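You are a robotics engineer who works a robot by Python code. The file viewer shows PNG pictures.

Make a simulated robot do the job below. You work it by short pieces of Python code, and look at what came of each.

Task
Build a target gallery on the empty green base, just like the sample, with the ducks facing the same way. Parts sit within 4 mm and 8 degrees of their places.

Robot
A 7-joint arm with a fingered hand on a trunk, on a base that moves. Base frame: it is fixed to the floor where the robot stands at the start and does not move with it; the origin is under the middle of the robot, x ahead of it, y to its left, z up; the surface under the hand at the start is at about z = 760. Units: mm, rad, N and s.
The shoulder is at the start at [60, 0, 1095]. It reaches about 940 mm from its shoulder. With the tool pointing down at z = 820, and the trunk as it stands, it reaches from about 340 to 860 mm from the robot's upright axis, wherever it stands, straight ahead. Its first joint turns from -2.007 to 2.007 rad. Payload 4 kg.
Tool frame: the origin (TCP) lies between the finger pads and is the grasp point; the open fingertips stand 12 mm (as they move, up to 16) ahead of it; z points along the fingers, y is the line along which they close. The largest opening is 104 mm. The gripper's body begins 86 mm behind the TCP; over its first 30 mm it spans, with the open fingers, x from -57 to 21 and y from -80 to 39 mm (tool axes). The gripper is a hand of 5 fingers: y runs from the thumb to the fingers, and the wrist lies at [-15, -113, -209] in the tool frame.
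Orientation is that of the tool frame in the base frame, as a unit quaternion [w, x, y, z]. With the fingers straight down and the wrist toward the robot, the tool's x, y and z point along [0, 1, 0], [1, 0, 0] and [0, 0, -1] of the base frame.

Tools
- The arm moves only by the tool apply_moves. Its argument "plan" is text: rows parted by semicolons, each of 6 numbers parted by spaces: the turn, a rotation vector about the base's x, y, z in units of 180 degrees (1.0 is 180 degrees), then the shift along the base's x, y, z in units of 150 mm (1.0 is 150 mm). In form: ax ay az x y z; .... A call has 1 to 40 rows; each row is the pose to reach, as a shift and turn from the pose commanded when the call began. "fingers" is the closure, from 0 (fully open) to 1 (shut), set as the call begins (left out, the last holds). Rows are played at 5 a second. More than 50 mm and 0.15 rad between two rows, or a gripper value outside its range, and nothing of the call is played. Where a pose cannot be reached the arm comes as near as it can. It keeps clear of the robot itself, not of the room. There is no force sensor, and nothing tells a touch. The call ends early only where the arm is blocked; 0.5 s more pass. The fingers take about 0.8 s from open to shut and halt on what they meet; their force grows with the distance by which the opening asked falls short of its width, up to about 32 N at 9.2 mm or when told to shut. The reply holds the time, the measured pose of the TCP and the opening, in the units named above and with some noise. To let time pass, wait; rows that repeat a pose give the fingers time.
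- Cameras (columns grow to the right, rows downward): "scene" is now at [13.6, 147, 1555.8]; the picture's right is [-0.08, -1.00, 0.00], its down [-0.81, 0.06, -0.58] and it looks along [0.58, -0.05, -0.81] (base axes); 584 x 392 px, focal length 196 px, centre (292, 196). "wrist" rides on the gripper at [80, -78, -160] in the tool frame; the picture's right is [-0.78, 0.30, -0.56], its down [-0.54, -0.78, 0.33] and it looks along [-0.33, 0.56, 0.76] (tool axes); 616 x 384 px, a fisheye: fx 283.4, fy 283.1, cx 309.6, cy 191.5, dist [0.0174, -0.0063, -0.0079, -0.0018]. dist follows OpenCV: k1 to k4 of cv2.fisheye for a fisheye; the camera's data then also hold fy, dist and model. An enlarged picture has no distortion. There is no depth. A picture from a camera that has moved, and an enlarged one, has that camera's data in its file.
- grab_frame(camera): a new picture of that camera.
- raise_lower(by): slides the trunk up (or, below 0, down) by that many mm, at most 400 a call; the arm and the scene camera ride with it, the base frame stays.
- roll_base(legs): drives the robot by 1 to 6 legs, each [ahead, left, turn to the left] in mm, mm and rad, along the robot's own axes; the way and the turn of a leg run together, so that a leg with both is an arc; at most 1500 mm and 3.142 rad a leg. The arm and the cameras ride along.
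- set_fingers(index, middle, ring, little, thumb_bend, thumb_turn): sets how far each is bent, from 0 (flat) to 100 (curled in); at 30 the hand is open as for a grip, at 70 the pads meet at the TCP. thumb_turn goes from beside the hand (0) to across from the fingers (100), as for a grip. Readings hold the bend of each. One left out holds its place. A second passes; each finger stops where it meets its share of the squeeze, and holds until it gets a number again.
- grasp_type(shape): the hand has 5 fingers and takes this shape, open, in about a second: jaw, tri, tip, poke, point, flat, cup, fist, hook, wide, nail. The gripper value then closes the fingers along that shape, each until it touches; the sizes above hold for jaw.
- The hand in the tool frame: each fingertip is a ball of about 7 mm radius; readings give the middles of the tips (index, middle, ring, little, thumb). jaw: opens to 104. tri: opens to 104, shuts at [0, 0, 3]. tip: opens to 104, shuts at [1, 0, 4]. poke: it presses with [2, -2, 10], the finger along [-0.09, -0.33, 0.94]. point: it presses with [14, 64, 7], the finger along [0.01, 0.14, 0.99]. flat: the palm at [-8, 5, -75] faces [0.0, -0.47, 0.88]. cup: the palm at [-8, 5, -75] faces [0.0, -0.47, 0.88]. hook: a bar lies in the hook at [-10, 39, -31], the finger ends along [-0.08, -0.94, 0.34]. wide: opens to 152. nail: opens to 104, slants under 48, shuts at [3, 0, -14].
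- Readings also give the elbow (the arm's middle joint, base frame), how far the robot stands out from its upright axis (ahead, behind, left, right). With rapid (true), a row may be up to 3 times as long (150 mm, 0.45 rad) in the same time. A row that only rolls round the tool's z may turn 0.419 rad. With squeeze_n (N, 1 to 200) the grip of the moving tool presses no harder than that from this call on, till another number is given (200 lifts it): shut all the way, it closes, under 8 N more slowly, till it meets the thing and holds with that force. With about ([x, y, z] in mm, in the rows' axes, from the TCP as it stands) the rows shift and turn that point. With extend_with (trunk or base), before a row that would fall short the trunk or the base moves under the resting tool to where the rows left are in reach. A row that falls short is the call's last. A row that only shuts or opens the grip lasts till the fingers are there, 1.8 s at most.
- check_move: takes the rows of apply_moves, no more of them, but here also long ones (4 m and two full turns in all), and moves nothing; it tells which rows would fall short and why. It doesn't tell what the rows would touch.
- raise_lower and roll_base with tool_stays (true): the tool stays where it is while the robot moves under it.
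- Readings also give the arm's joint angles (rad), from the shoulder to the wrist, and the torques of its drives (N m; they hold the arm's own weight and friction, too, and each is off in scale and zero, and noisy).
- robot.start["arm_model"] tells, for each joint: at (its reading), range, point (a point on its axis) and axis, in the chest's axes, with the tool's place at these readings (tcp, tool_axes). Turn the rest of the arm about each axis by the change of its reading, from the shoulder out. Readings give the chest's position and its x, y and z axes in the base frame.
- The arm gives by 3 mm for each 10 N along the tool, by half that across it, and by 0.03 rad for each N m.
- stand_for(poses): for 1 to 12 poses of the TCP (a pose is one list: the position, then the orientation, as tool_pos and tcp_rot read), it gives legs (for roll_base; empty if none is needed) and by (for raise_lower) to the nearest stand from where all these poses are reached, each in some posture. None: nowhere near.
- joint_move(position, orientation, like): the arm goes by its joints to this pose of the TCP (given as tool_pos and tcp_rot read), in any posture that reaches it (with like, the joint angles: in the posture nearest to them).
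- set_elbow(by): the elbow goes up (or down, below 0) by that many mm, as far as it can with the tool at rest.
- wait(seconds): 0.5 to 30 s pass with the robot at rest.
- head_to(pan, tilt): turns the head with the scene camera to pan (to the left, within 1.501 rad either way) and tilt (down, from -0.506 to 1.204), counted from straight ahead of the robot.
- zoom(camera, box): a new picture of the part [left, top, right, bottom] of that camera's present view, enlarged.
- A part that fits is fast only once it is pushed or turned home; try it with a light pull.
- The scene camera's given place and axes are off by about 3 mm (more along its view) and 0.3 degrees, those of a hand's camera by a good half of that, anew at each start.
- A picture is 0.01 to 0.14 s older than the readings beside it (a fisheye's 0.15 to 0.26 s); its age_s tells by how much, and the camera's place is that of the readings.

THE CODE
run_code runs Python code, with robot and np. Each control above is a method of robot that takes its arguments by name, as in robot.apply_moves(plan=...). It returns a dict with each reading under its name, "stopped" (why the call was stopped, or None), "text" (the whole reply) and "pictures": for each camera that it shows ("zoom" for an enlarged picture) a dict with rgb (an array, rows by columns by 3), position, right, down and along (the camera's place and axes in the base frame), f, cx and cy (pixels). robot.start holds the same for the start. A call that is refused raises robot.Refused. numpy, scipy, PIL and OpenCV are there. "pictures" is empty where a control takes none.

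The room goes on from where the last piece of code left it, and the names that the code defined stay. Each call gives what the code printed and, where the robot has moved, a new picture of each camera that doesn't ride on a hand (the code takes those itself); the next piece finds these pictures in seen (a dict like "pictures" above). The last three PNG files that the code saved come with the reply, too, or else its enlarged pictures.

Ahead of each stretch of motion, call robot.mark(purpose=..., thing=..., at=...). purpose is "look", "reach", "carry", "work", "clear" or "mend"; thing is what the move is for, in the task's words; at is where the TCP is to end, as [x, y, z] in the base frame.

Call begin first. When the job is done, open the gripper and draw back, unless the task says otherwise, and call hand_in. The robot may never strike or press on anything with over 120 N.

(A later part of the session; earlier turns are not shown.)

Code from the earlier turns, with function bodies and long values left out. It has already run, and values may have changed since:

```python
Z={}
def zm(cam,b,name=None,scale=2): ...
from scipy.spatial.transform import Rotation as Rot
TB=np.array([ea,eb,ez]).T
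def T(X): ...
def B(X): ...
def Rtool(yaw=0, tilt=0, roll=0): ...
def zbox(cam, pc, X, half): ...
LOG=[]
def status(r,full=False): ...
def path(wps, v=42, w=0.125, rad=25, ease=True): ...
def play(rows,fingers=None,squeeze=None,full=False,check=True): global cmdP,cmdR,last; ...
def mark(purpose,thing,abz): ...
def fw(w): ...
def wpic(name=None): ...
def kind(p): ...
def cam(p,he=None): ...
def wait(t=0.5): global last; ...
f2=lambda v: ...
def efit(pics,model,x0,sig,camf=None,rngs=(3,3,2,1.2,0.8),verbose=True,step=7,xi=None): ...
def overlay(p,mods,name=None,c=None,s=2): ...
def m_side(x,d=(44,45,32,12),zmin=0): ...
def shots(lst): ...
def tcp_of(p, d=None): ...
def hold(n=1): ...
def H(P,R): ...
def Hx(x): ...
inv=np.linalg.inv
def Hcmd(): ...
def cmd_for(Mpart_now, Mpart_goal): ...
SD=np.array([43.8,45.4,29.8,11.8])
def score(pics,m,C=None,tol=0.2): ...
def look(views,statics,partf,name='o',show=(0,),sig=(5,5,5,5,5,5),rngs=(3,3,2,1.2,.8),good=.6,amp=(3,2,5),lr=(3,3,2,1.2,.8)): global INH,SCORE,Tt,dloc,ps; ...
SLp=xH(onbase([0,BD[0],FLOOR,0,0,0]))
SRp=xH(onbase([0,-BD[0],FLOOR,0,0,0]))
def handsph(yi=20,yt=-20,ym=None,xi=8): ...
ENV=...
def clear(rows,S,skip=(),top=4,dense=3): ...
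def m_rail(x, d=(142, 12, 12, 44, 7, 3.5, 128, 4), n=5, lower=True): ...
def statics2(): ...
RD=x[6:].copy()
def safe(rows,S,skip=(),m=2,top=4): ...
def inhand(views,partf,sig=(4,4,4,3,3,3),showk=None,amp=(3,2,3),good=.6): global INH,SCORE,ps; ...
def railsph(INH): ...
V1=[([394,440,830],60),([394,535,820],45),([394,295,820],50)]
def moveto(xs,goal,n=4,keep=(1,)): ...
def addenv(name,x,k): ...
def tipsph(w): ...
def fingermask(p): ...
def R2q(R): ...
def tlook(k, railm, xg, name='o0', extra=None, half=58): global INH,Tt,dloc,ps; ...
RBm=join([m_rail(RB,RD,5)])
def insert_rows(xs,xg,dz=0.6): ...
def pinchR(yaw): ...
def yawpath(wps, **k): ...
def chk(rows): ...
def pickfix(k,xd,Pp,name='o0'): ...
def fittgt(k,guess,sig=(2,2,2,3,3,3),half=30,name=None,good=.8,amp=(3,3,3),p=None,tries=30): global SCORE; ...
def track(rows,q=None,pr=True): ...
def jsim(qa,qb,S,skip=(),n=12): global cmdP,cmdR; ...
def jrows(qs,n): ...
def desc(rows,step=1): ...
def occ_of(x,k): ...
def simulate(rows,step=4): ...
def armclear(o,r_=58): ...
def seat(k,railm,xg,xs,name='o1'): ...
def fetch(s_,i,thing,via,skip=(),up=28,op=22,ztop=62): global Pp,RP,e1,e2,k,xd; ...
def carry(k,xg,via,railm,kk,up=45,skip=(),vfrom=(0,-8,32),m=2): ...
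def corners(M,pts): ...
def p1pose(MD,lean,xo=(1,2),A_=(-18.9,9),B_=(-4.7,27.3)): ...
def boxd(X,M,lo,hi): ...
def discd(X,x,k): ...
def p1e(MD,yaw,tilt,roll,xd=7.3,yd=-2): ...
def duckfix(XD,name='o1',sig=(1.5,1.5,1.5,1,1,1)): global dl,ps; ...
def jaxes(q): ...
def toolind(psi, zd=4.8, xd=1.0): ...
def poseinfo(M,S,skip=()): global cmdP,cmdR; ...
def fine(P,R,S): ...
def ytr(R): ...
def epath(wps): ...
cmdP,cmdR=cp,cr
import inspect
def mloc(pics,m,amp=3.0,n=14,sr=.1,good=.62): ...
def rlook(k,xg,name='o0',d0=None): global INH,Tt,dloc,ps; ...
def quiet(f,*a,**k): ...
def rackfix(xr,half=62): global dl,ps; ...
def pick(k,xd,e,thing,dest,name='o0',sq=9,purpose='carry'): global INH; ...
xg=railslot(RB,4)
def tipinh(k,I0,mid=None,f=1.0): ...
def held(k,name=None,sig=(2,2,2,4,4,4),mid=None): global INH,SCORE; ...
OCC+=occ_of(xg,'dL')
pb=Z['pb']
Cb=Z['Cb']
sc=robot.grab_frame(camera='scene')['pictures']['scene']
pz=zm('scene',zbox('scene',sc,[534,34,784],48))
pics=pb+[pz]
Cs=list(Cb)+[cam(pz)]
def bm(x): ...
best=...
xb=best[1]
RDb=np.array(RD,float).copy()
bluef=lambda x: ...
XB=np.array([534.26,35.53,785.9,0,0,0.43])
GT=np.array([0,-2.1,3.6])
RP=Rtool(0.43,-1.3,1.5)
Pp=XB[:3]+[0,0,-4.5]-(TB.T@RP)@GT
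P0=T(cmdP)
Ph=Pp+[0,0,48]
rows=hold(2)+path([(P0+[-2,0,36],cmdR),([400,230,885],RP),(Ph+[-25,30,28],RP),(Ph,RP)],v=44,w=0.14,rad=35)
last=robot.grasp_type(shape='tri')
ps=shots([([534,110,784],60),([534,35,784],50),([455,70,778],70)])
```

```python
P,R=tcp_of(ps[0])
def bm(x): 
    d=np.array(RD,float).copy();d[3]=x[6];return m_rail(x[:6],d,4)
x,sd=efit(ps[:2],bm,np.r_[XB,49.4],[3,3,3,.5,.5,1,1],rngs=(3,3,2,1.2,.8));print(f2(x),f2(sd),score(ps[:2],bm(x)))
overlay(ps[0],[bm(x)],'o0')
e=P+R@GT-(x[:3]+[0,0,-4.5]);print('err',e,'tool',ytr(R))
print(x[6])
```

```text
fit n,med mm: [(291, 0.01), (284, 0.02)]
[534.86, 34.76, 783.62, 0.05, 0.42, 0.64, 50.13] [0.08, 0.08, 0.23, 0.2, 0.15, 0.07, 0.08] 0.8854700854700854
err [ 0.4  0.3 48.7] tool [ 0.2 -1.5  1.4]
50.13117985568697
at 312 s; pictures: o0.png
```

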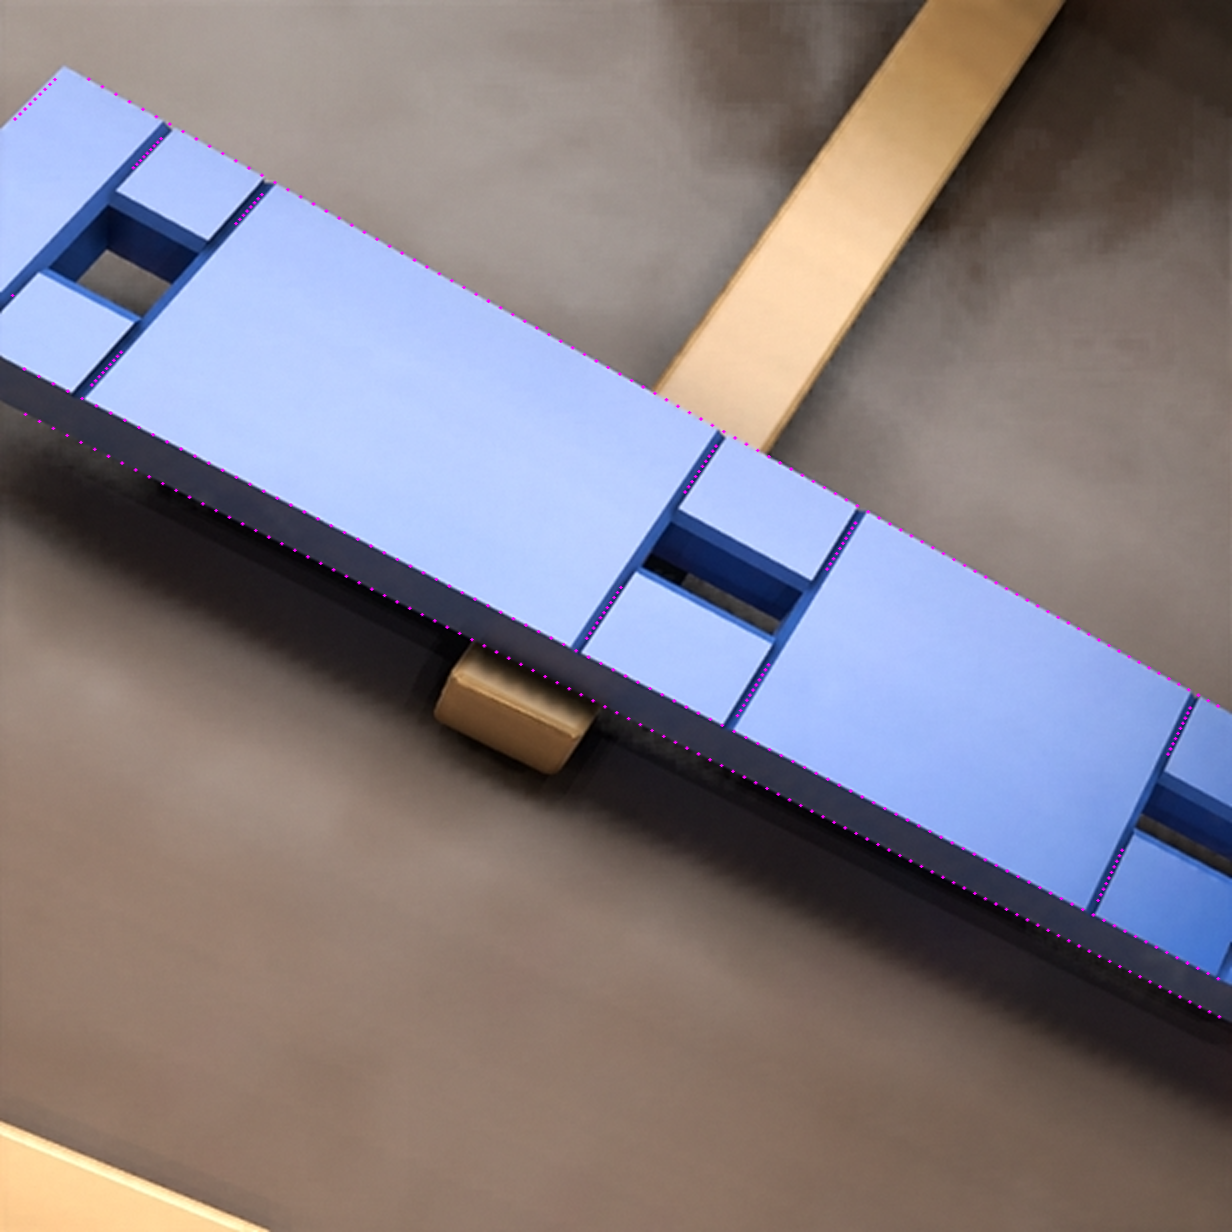

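```python
RDb[3]=50.0;xb=x[:6].copy()
RP=Rtool(0.75,-1.3,1.5);Pp=T(cmdP)-[0.4,0.3,48.2]
rows=hold(1)+path([(Pp,RP)],v=18)
safe(rows,handsph(28,-28,28),skip=('blue',));
r=play(rows,fingers=fw(38))
r=play(hold(2),fingers=1,squeeze=10);status(r,True)
W=wpic();P,R=tcp_of(W);INH=inv(H(P,R))@Hx(xb)
x=inhand([([534,110,784],60),([534,45,784],45)],bluef,sig=(2,2,2,1,1,1),showk=1)
print((np.array(last['fingertips'])[[0,1,4]]-INH[:3,3])@INH[:3,:3])
```

```text
clearance [('table', (12.2, 5.7, [0, -28, 3])), ('rackB', (21.9, 5.7, [0, -34, -10])), ('B3', (30.3, 5.7, [0, -37, -39])), ('B4', (44.0, 5.7, [0, -37, -50]))]
t 317.1 pos [536.4  34.3 784.5] off [ 0.5 -0.8 -0.3] rot off [-0.12, -0.12, -0.11] w 36.5 stopped None
t 318.7 pos [536.4  34.5 784.2] off [ 0.6 -0.6 -0.6] rot off [-0.12, -0.12, -0.11] w 17.1 stopped None
t 318.7 pos [536.4  34.5 784.2] off [ 0.6 -0.6 -0.6] rot off [-0.12, -0.12, -0.11] w 17.1 stopped None
 tips [[9.1, 12.6, 3.4], [-8.0, 14.0, 4.1], [-24.7, -7.4, -58.8], [-35.5, -8.4, -65.2], [-0.2, -19.1, 3.1]] bend [64.0, 65.0, 97.0, 99.0, 61.0, 100.0] 
 q [0.051, 1.052, -0.6, 1.735, -1.141, -0.724, 1.1] tq [0.18, -18.97, -4.3, -3.11, 0.38, -0.36, 0.06] elbow [ 333.2  209.9 1268.8]
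 part score 0.75 try 0
 part [532.59, 34.63, 784.21, 0.28, 0.68, 1.02] change [-2.27, -0.14, 0.58, 0.23, 0.26, 0.38] sd [0.08, 0.05, 0.16, 0.16, 0.17, 0.08]
[[ 14.9   8.2  -2.2]
 [ 16.2  -8.9  -3.2]
 [-16.8  -0.9  -3.2]]
at 319 s; pictures: scene, o0.png
```

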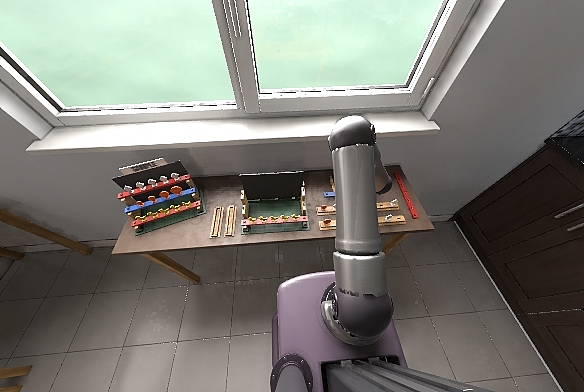

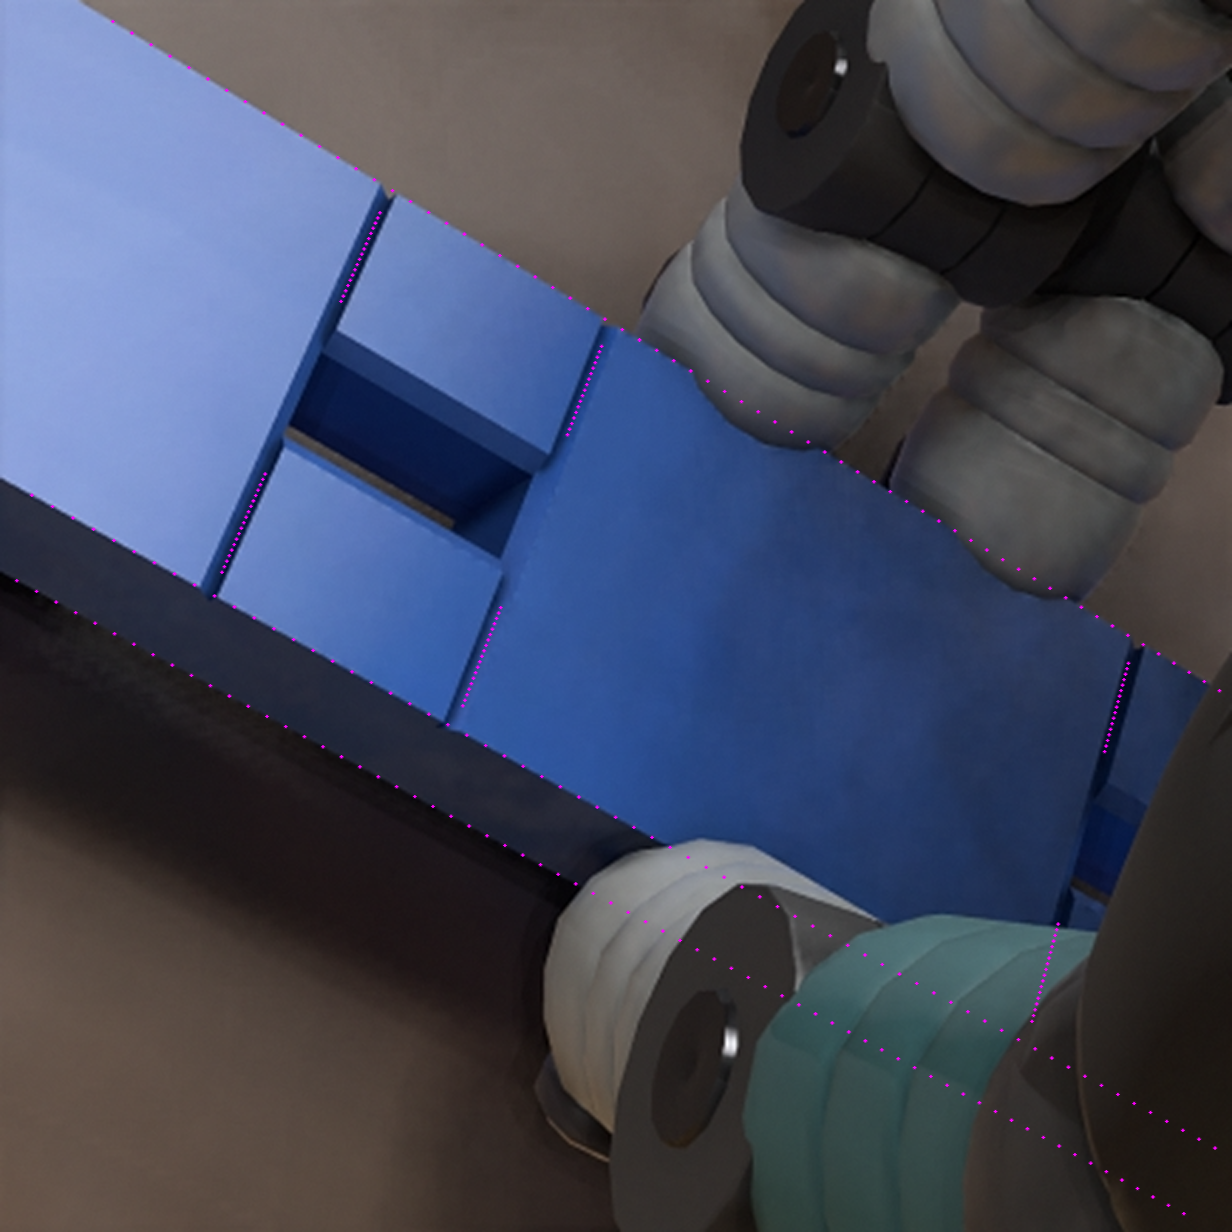

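```python
del ENV['blue']
XM=np.array([437.9,416.45,853.7,0,0,0.0])
Mg=Hx(XM+[-1,0,26,0,0,0])@inv(INH);Pg=Mg[:3,3];Rg=TB@Mg[:3,:3];print(Pg,ytr(Mg[:3,:3]))
P0=T(cmdP)
rows=[(B(P0+[0,0,z]),cmdR) for z in (2,7,16)]
cp,cr=cmdP,cmdR;cmdP=rows[-1][0]
rows+=path([(P0+[-5,0,75],cmdR),([445,110,922],Rg),([432,380,928],Rg),(Pg+[-4,0,25],Rg),(Pg,Rg)],v=34,w=0.12,rad=35);cmdP=cp
S=np.vstack([handsph(15,-19,15),railsph(INH)])
clear(rows[3:],S,skip=('stick1','stick2'),top=8);o=simulate(rows);print(len(rows),armclear(o));chk(rows)
for P_,R_ in rows: print(np.round(T(P_)),end=' ')
```

```text
[439.1 415.6 880.3] [-0.4 -2.   1.2]
 clearance [('pinR2', (0.7, 17.7, [-129, -1, 3])), ('pinL2', (0.7, 17.7, [131, -3, 8])), ('sideRt', (9.6, 17.7, [-129, -1, 3])), ('sideLt', (9.6, 17.7, [131, -3, 8])), ('table', (12.8, 0.0, [-129, -1, 3])), ('sideR', (16.2, 17.7, [-129, -1, 3])), ('sideL', (16.2, 17.7, [131, -3, 8])), ('pinR', (20.6, 11.7, [-9, 28, -3]))]
   min [-1.2, 0.38, -0.79, 1.73, -1.36, -0.72, 1.1] max [0.05, 1.05, -0.6, 2.29, -0.53, -0.04, 1.26] end [-1.2, 0.69, -0.78, 2.14, -0.53, -0.12, 1.24]
   arm clearance (156, 'B4') joint margin [0.75, 0.69, 1.77, 0.36, 1.51, 1.28, 1.75]
21 156
21 rows: every row is in reach
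[536.  35. 787.] [536.  35. 792.] [536.  35. 801.] [535.  35. 814.] [532.  36. 840.] [521.  44. 865.] [500.  62. 882.] [479.  81. 898.] [458. 101. 913.] [446. 126. 921.] [443. 158. 923.] [441. 191. 924.] [440. 224. 925.] [438. 257. 925.] [436. 290. 926.] [435. 323. 927.] [433. 355. 927.] [433. 387. 922.] [435. 411. 907.] [437. 416. 890.] [439. 416. 880.]
at 319 s; pictures: scene
```

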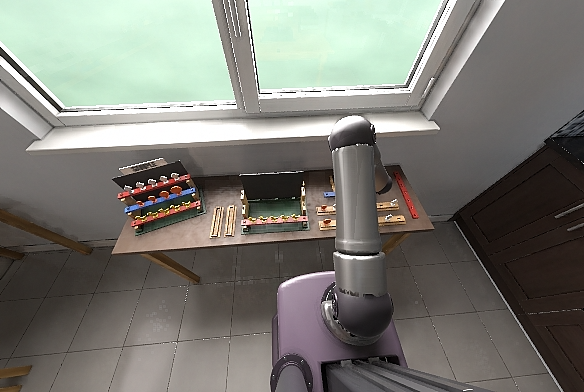

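```python
mark('carry','blue rail',Pg-[0,0,26])
r=play(rows);r=wait();status(r,True)
W=wpic('o2')
print(V1)
```

```text
t 323.5 pos [436.8 415.9 878.5] off [-2.3  0.3 -1.8] rot off [-0.15, 0.26, -0.12] w 15.5 stopped None
t 324.0 pos [436.7 416.1 878.2] off [-2.4  0.5 -2.1] rot off [-0.25, 0.33, -0.03] w 15.5 stopped None
 tips [[9.1, 12.4, 5.6], [-8.6, 14.2, 4.4], [-24.8, -4.6, -65.7], [-37.2, -5.1, -71.5], [-0.2, -19.1, 3.1]] bend [64.0, 65.0, 100.0, 100.0, 61.0, 100.0] 
 q [-1.185, 0.681, -0.763, 2.15, -0.445, -0.12, 1.155] tq [0.16, -14.14, -4.24, -4.13, 0.16, -0.45, 0.06] elbow [ 113.7  430.7 1366.7]
[([394, 440, 830], 60), ([394, 535, 820], 45), ([394, 295, 820], 50)]
at 324 s; pictures: scene, o2.png
```

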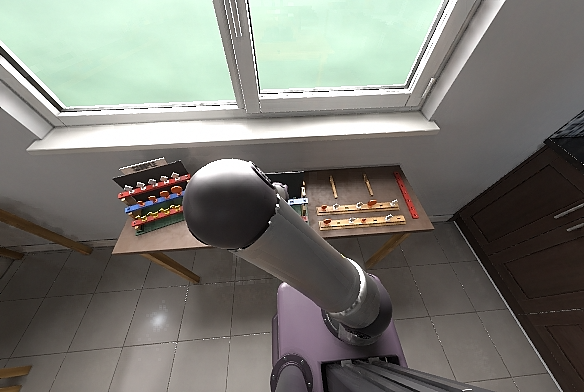

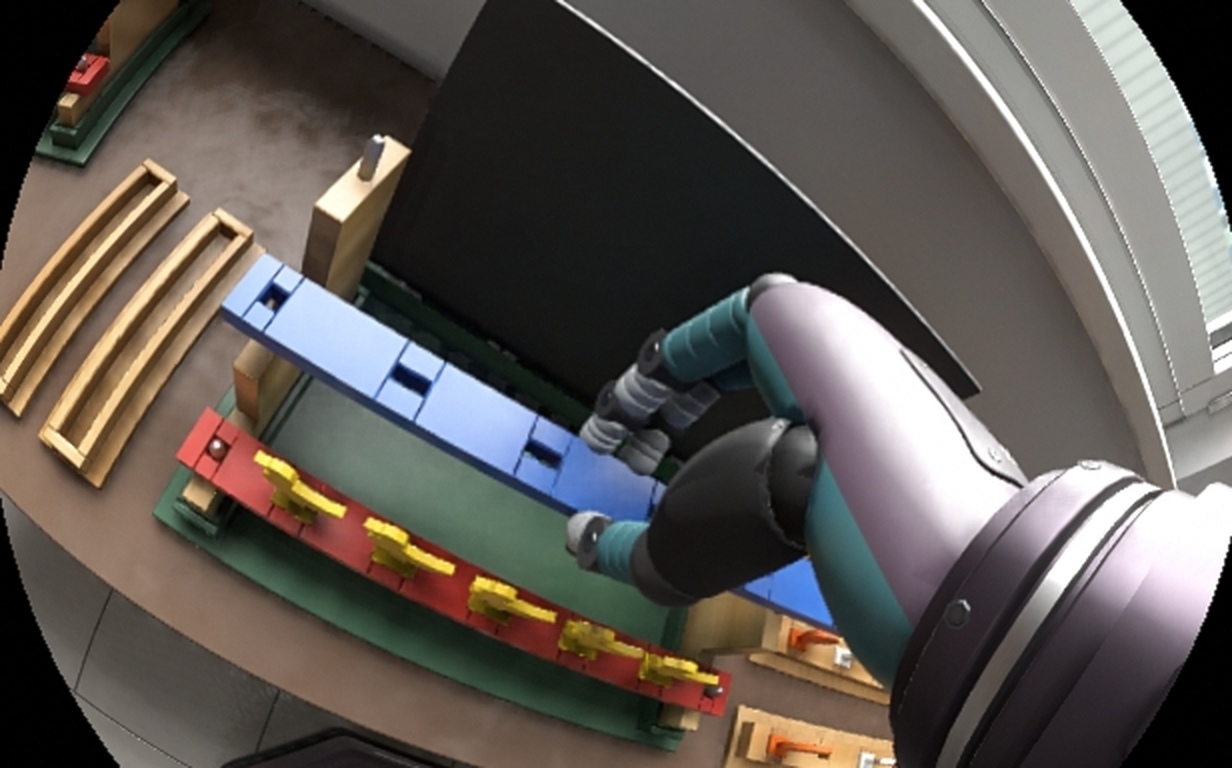

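```python
def statics3():
    s=statics2();return np.concatenate([s[0],RBm[0]]),s[1]+RBm[1]+OCC
V2=[([438,445,872],55),([445,535,868],58),([425,325,845],50),([394,490,808],55)]
xs=look(V2,statics3(),bluef,show=(1,2,0),sig=(3,3,3,3,4,3))
def ends(xs,xg):
    M=Hx(xs);G_=Hx(xg)
    for s in (1,-1): print('  hole', 'L' if s>0 else 'R', f2((M@[0,128.2*s,-9.8,1]-G_@[0,128.2*s,-9.8,1])[:3]))
ends(xs,XM)
```

```text
part score 0.66 try 4
 in-hand change [-0.02, 0.35, -0.2, -3.11, -0.6, 0.46] sd [0.04, 0.04, 0.08, 0.05, 0.14, 0.02]
 fit n,med mm: [(90, 0.02), (321, 0.22), (384, 0.09), (452, 0.07)]
 loc corr [-1.51, 0.65, 0.25, 0.3, -0.24, 0.13] true tcp [436.  415.5 879.3] true-cmd [-3.1 -0.1 -1. ] rot [0.14, -0.05, 0.18]
 part [433.78, 416.75, 878.51, -2.96, -0.65, 0.63]
  hole L [-5.39, -0.39, 18.19]
  hole R [-2.63, -0.03, 31.45]
at 324 s; pictures: o1.png, o2.png, o0.png
```

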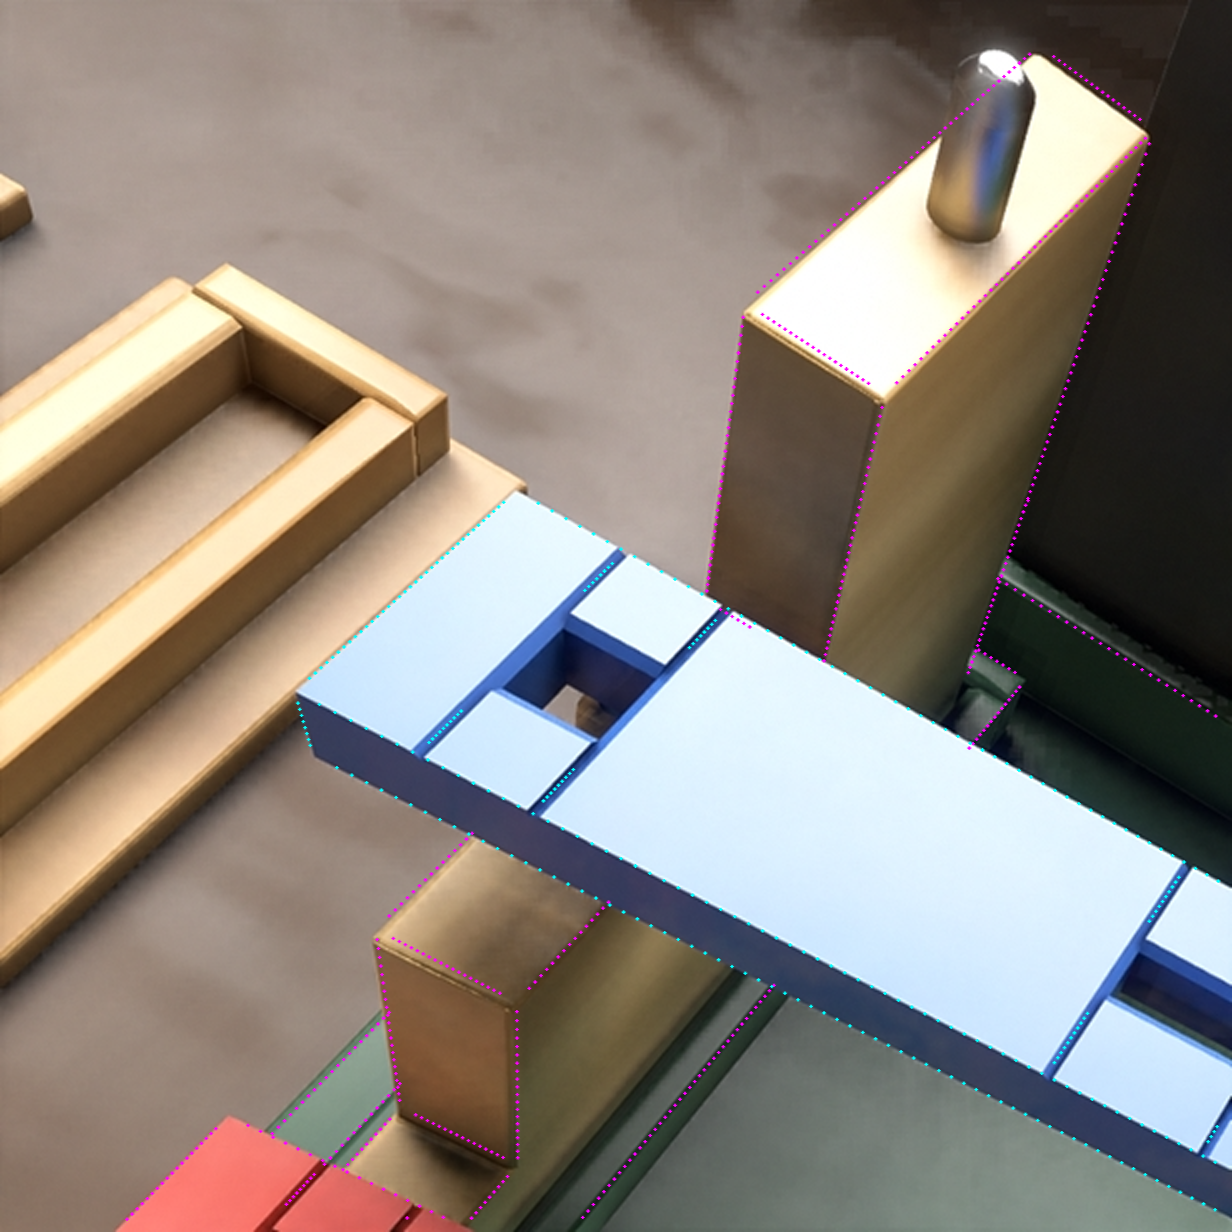

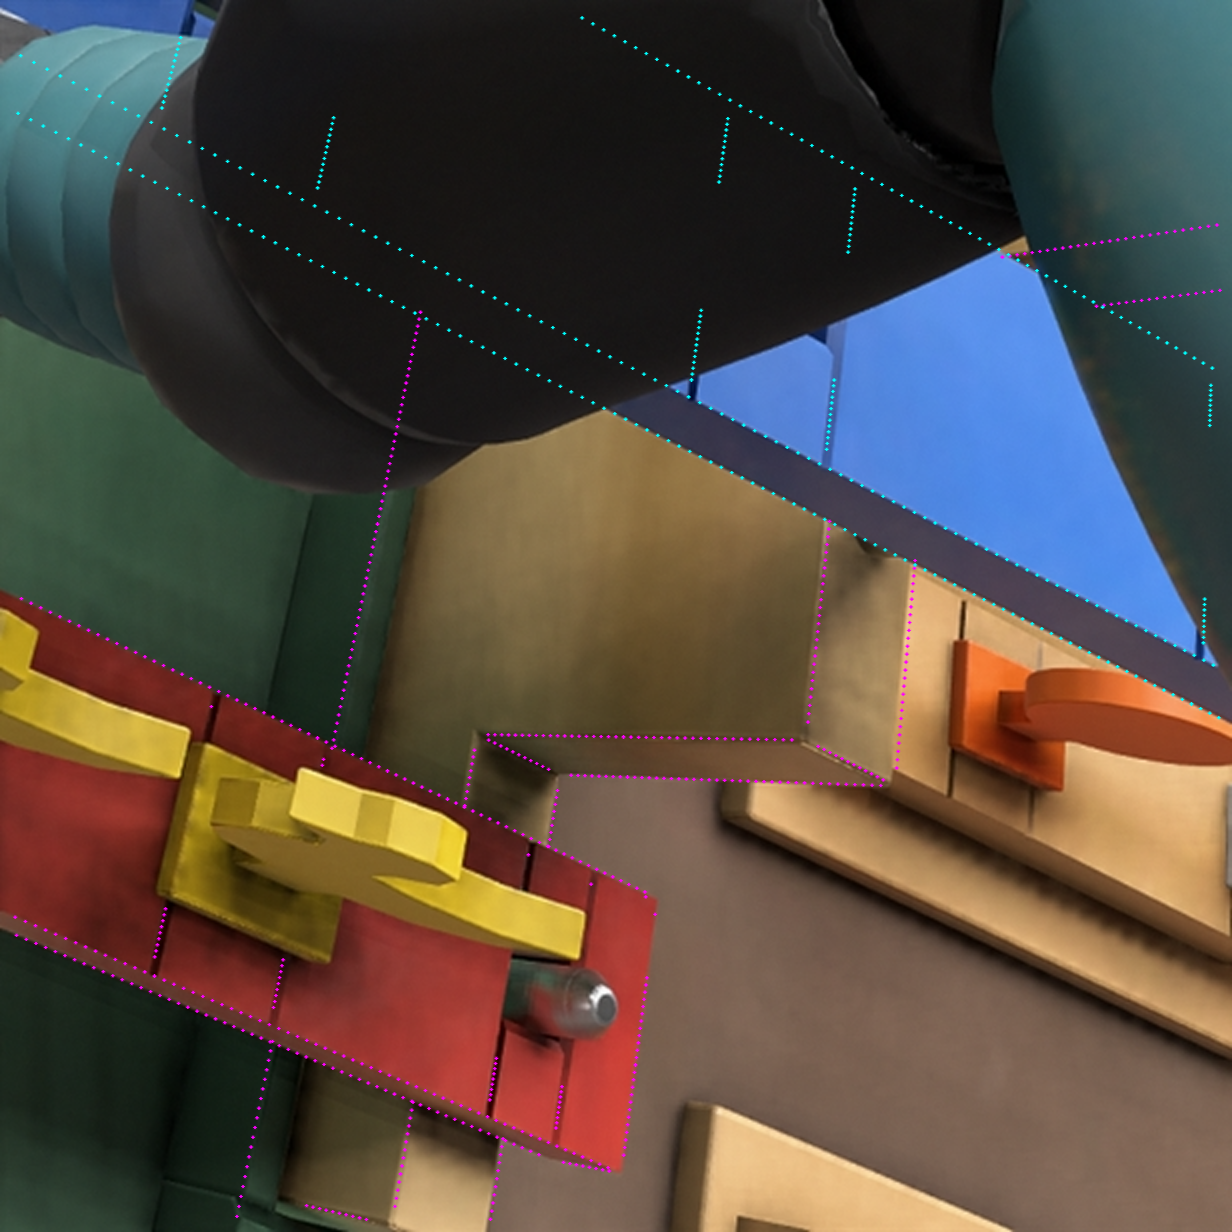

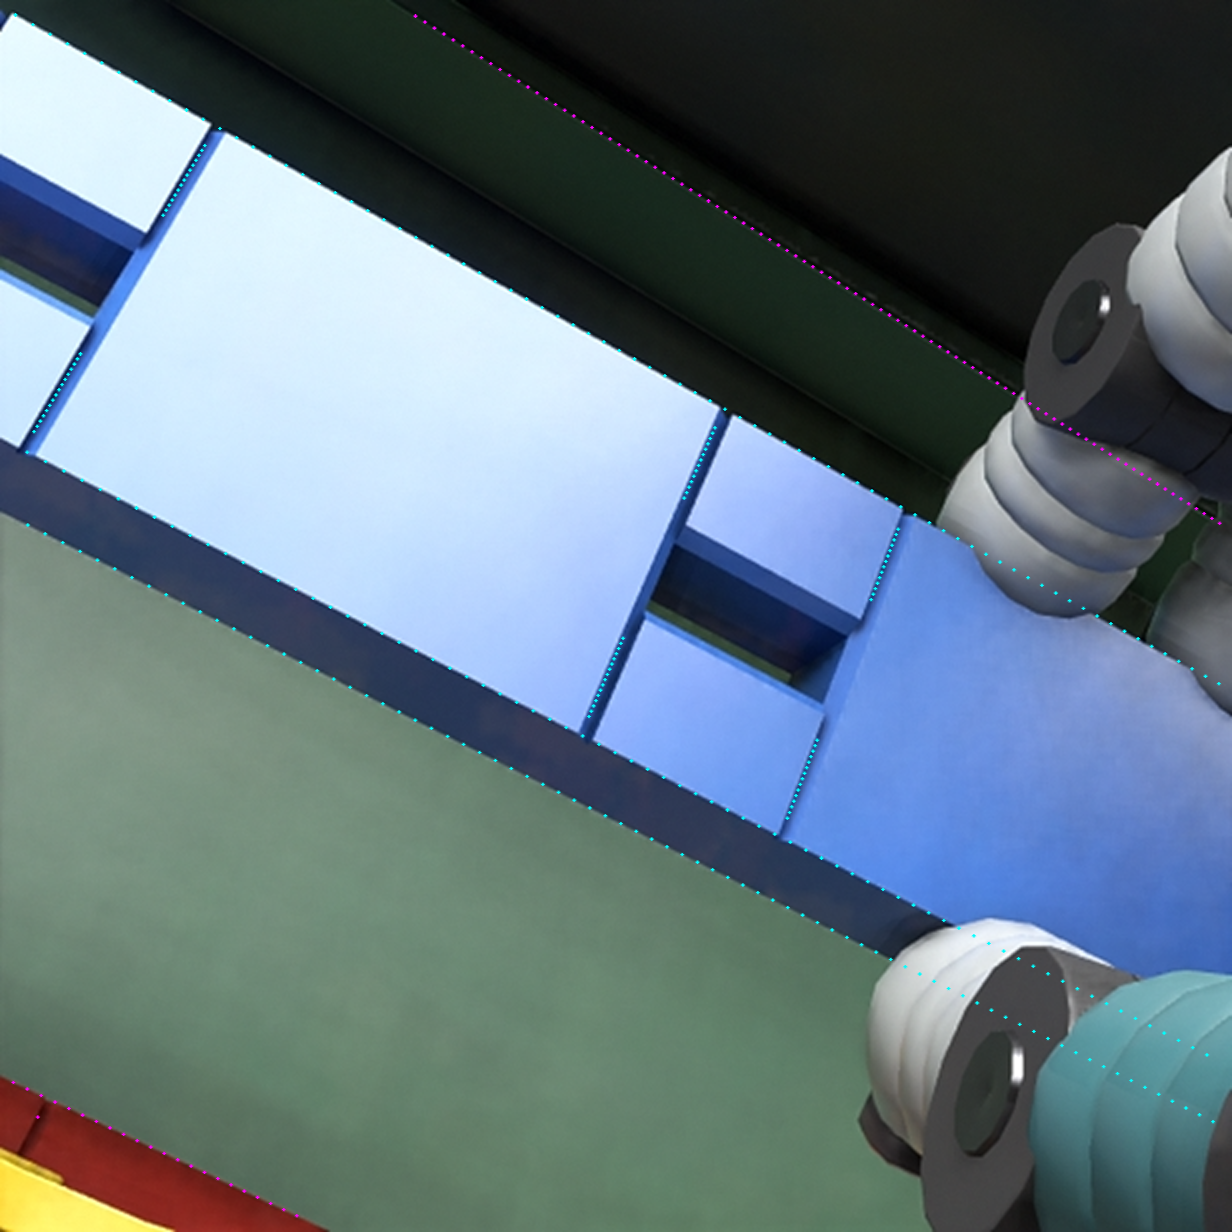

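```python
r=play(moveto(xs,XM+[-0.5,0.2,22.0,-0.9,0,0],5));r=wait();status(r)
xs=look(V2,statics3(),bluef,show=(1,2),sig=(3,3,3,3,4,3));ends(xs,XM)
```

```text
t 325.8 pos [442.7 415.9 878.4] off [0.1 0.5 1. ] rot off [-0.28, 0.02, 0.03] w 15.5 stopped None
t 326.3 pos [442.8 414.4 877.8] off [ 0.2 -1.   0.4] rot off [-0.28, 0.02, 0.03] w 15.5 stopped None
 part score 0.66 try 0
 in-hand change [-0.04, -0.04, 0.06, -0.03, -0.02, 0.02] sd [0.04, 0.05, 0.09, 0.07, 0.15, 0.03]
 fit n,med mm: [(80, 0.03), (308, 0.21), (401, 0.1), (455, 0.24)]
 loc corr [-1.25, 1.32, 0.08, -0.1, -0.05, -0.2] true tcp [442.2 414.5 877.2] true-cmd [-0.5 -0.9 -0.3] rot [-0.45, -0.14, -0.12]
 part [439.98, 415.72, 876.48, -1.52, -0.76, -0.28]
  hole L [2.85, -1.04, 19.38]
  hole R [1.57, -0.94, 26.19]
at 326 s; pictures: scene, o1.png, o2.png
```

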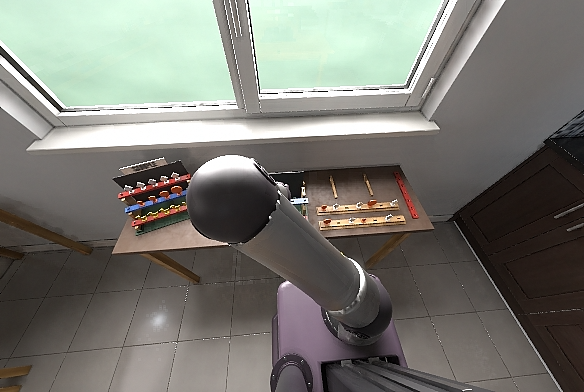

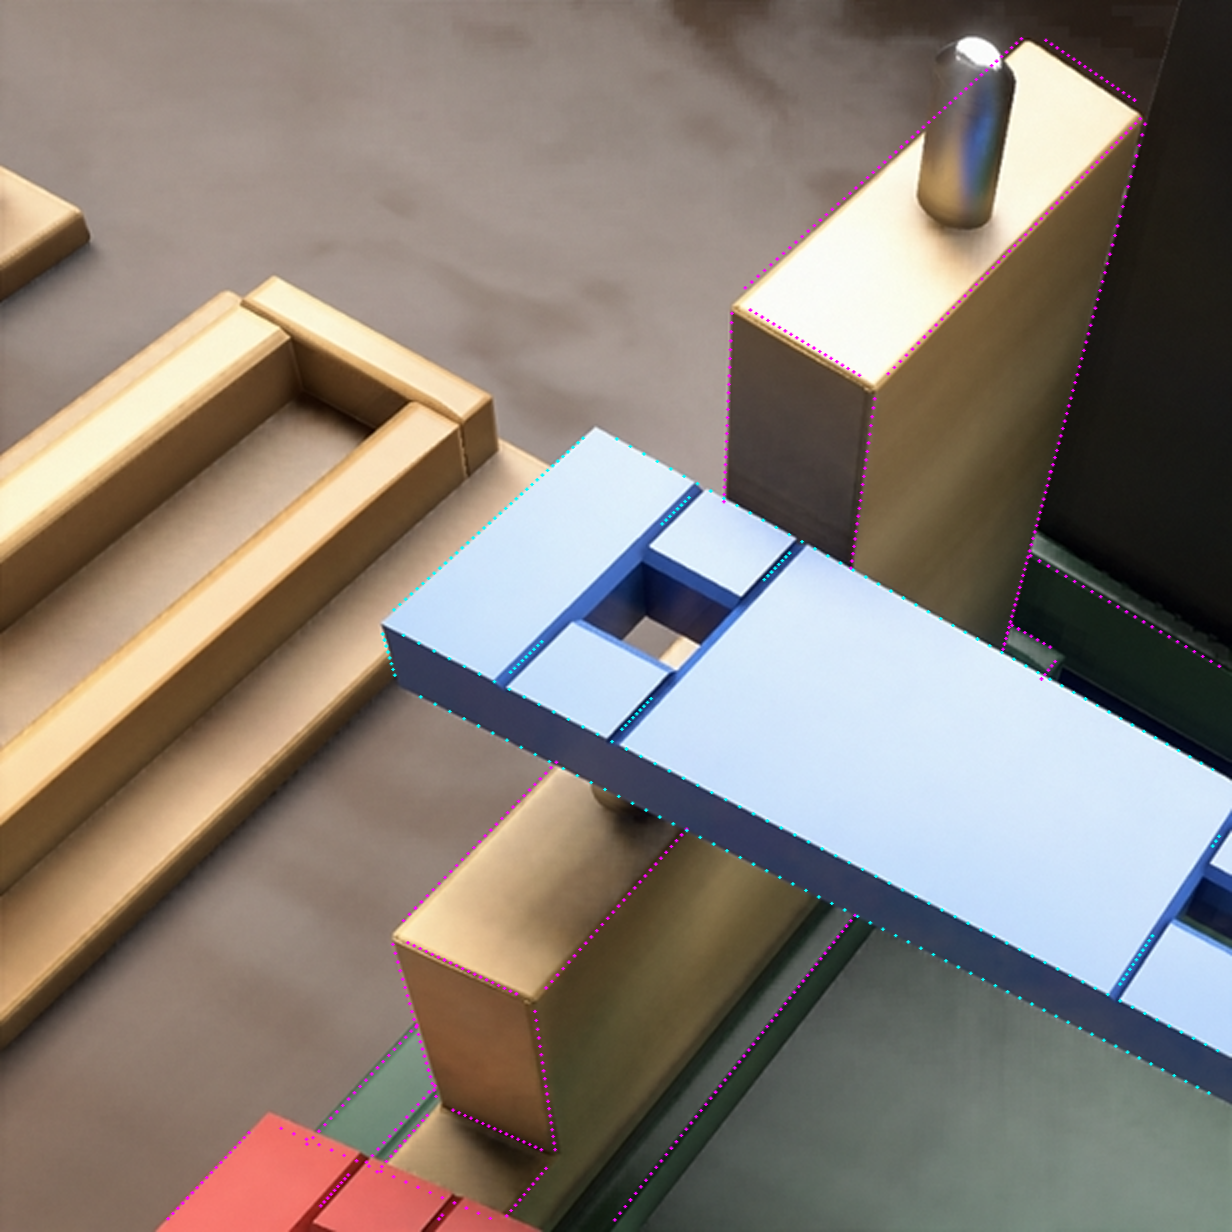

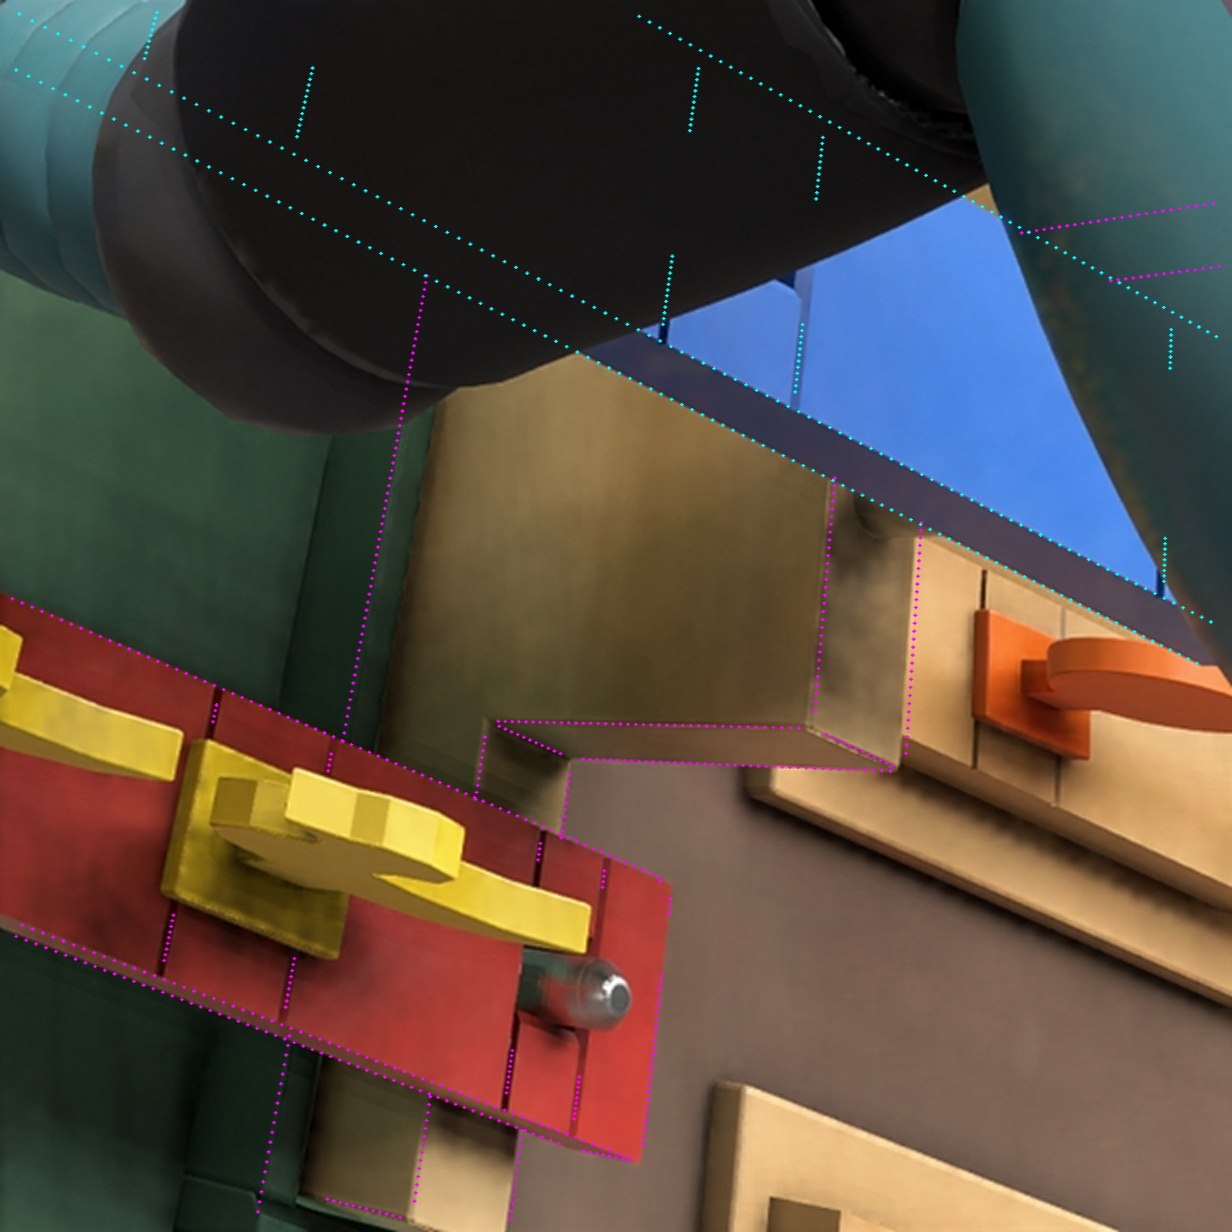

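```python
def rail_rows(xs,goal,n1=2,zs=(.08,.2,.4,.62,.84,1)):
    g=np.array(goal,float);g[4]=xs[4];M1=cmd_for(Hx(xs),Hx(g));M0=Hcmd();rv=Rot.from_matrix(M1[:3,:3]@M0[:3,:3].T).as_rotvec();rows=[]
    for i,gz in enumerate(zs):
        f=min(1,(i+1)/n1*1.05);p_=M0[:3,3]+f*(M1[:3,3]-M0[:3,3]);p_[2]=M0[2,3]+gz*(M1[2,3]-M0[2,3]);rows.append((B(p_),TB@Rot.from_rotvec(rv*f).as_matrix()@M0[:3,:3]))
    return rows
r=play(rail_rows(xs,XM+[0,-0.25,9.0,-1.0,0,0],zs=(.03,.08,.16,.36,.6,.84,1)));r=wait();status(r,True)
xs=look(V2,statics3(),bluef,show=(1,2),sig=(3,3,3,3,4,3));ends(xs,XM)
```

```text
t 328.1 pos [441.5 414.4 865.3] off [ 1.  -1.4  1.6] rot off [-0.41, 0.17, -0.31] w 15.5 stopped None
t 328.6 pos [441.5 414.3 865.2] off [ 0.9 -1.6  1.5] rot off [-0.41, 0.17, -0.31] w 15.4 stopped None
 tips [[10.0, 12.8, 4.4], [-8.6, 14.2, 4.4], [-24.8, -4.6, -65.7], [-37.2, -5.1, -71.5], [-0.2, -19.1, 3.1]] bend [64.0, 65.0, 100.0, 100.0, 61.0, 100.0] 
 q [-1.154, 0.733, -0.754, 2.154, -0.461, -0.206, 1.213] tq [0.15, -14.05, -4.6, -3.73, 0.21, -0.39, 0.03] elbow [ 124.9  440.6 1355.6]
 part score 0.62 try 0
 in-hand change [-0.02, 0.37, -0.04, 0.59, -0.03, 0.07] sd [0.04, 0.05, 0.08, 0.06, 0.15, 0.03]
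 fit n,med mm: [(61, 0.02), (301, 0.2), (379, 0.1), (420, 0.22)]
 loc corr [-0.78, 1.66, -0.52, -0.1, -0.1, -0.21] true tcp [440.6 414.7 864.4] true-cmd [-0.  -1.1  0.8] rot [-0.49, -0.1, -0.43]
 part [438.35, 416.31, 863.7, -0.45, -0.74, -0.24]
  hole L [1.12, -0.23, 9.0]
  hole R [0.03, -0.22, 11.01]
at 329 s; pictures: scene, o1.png, o2.png
```

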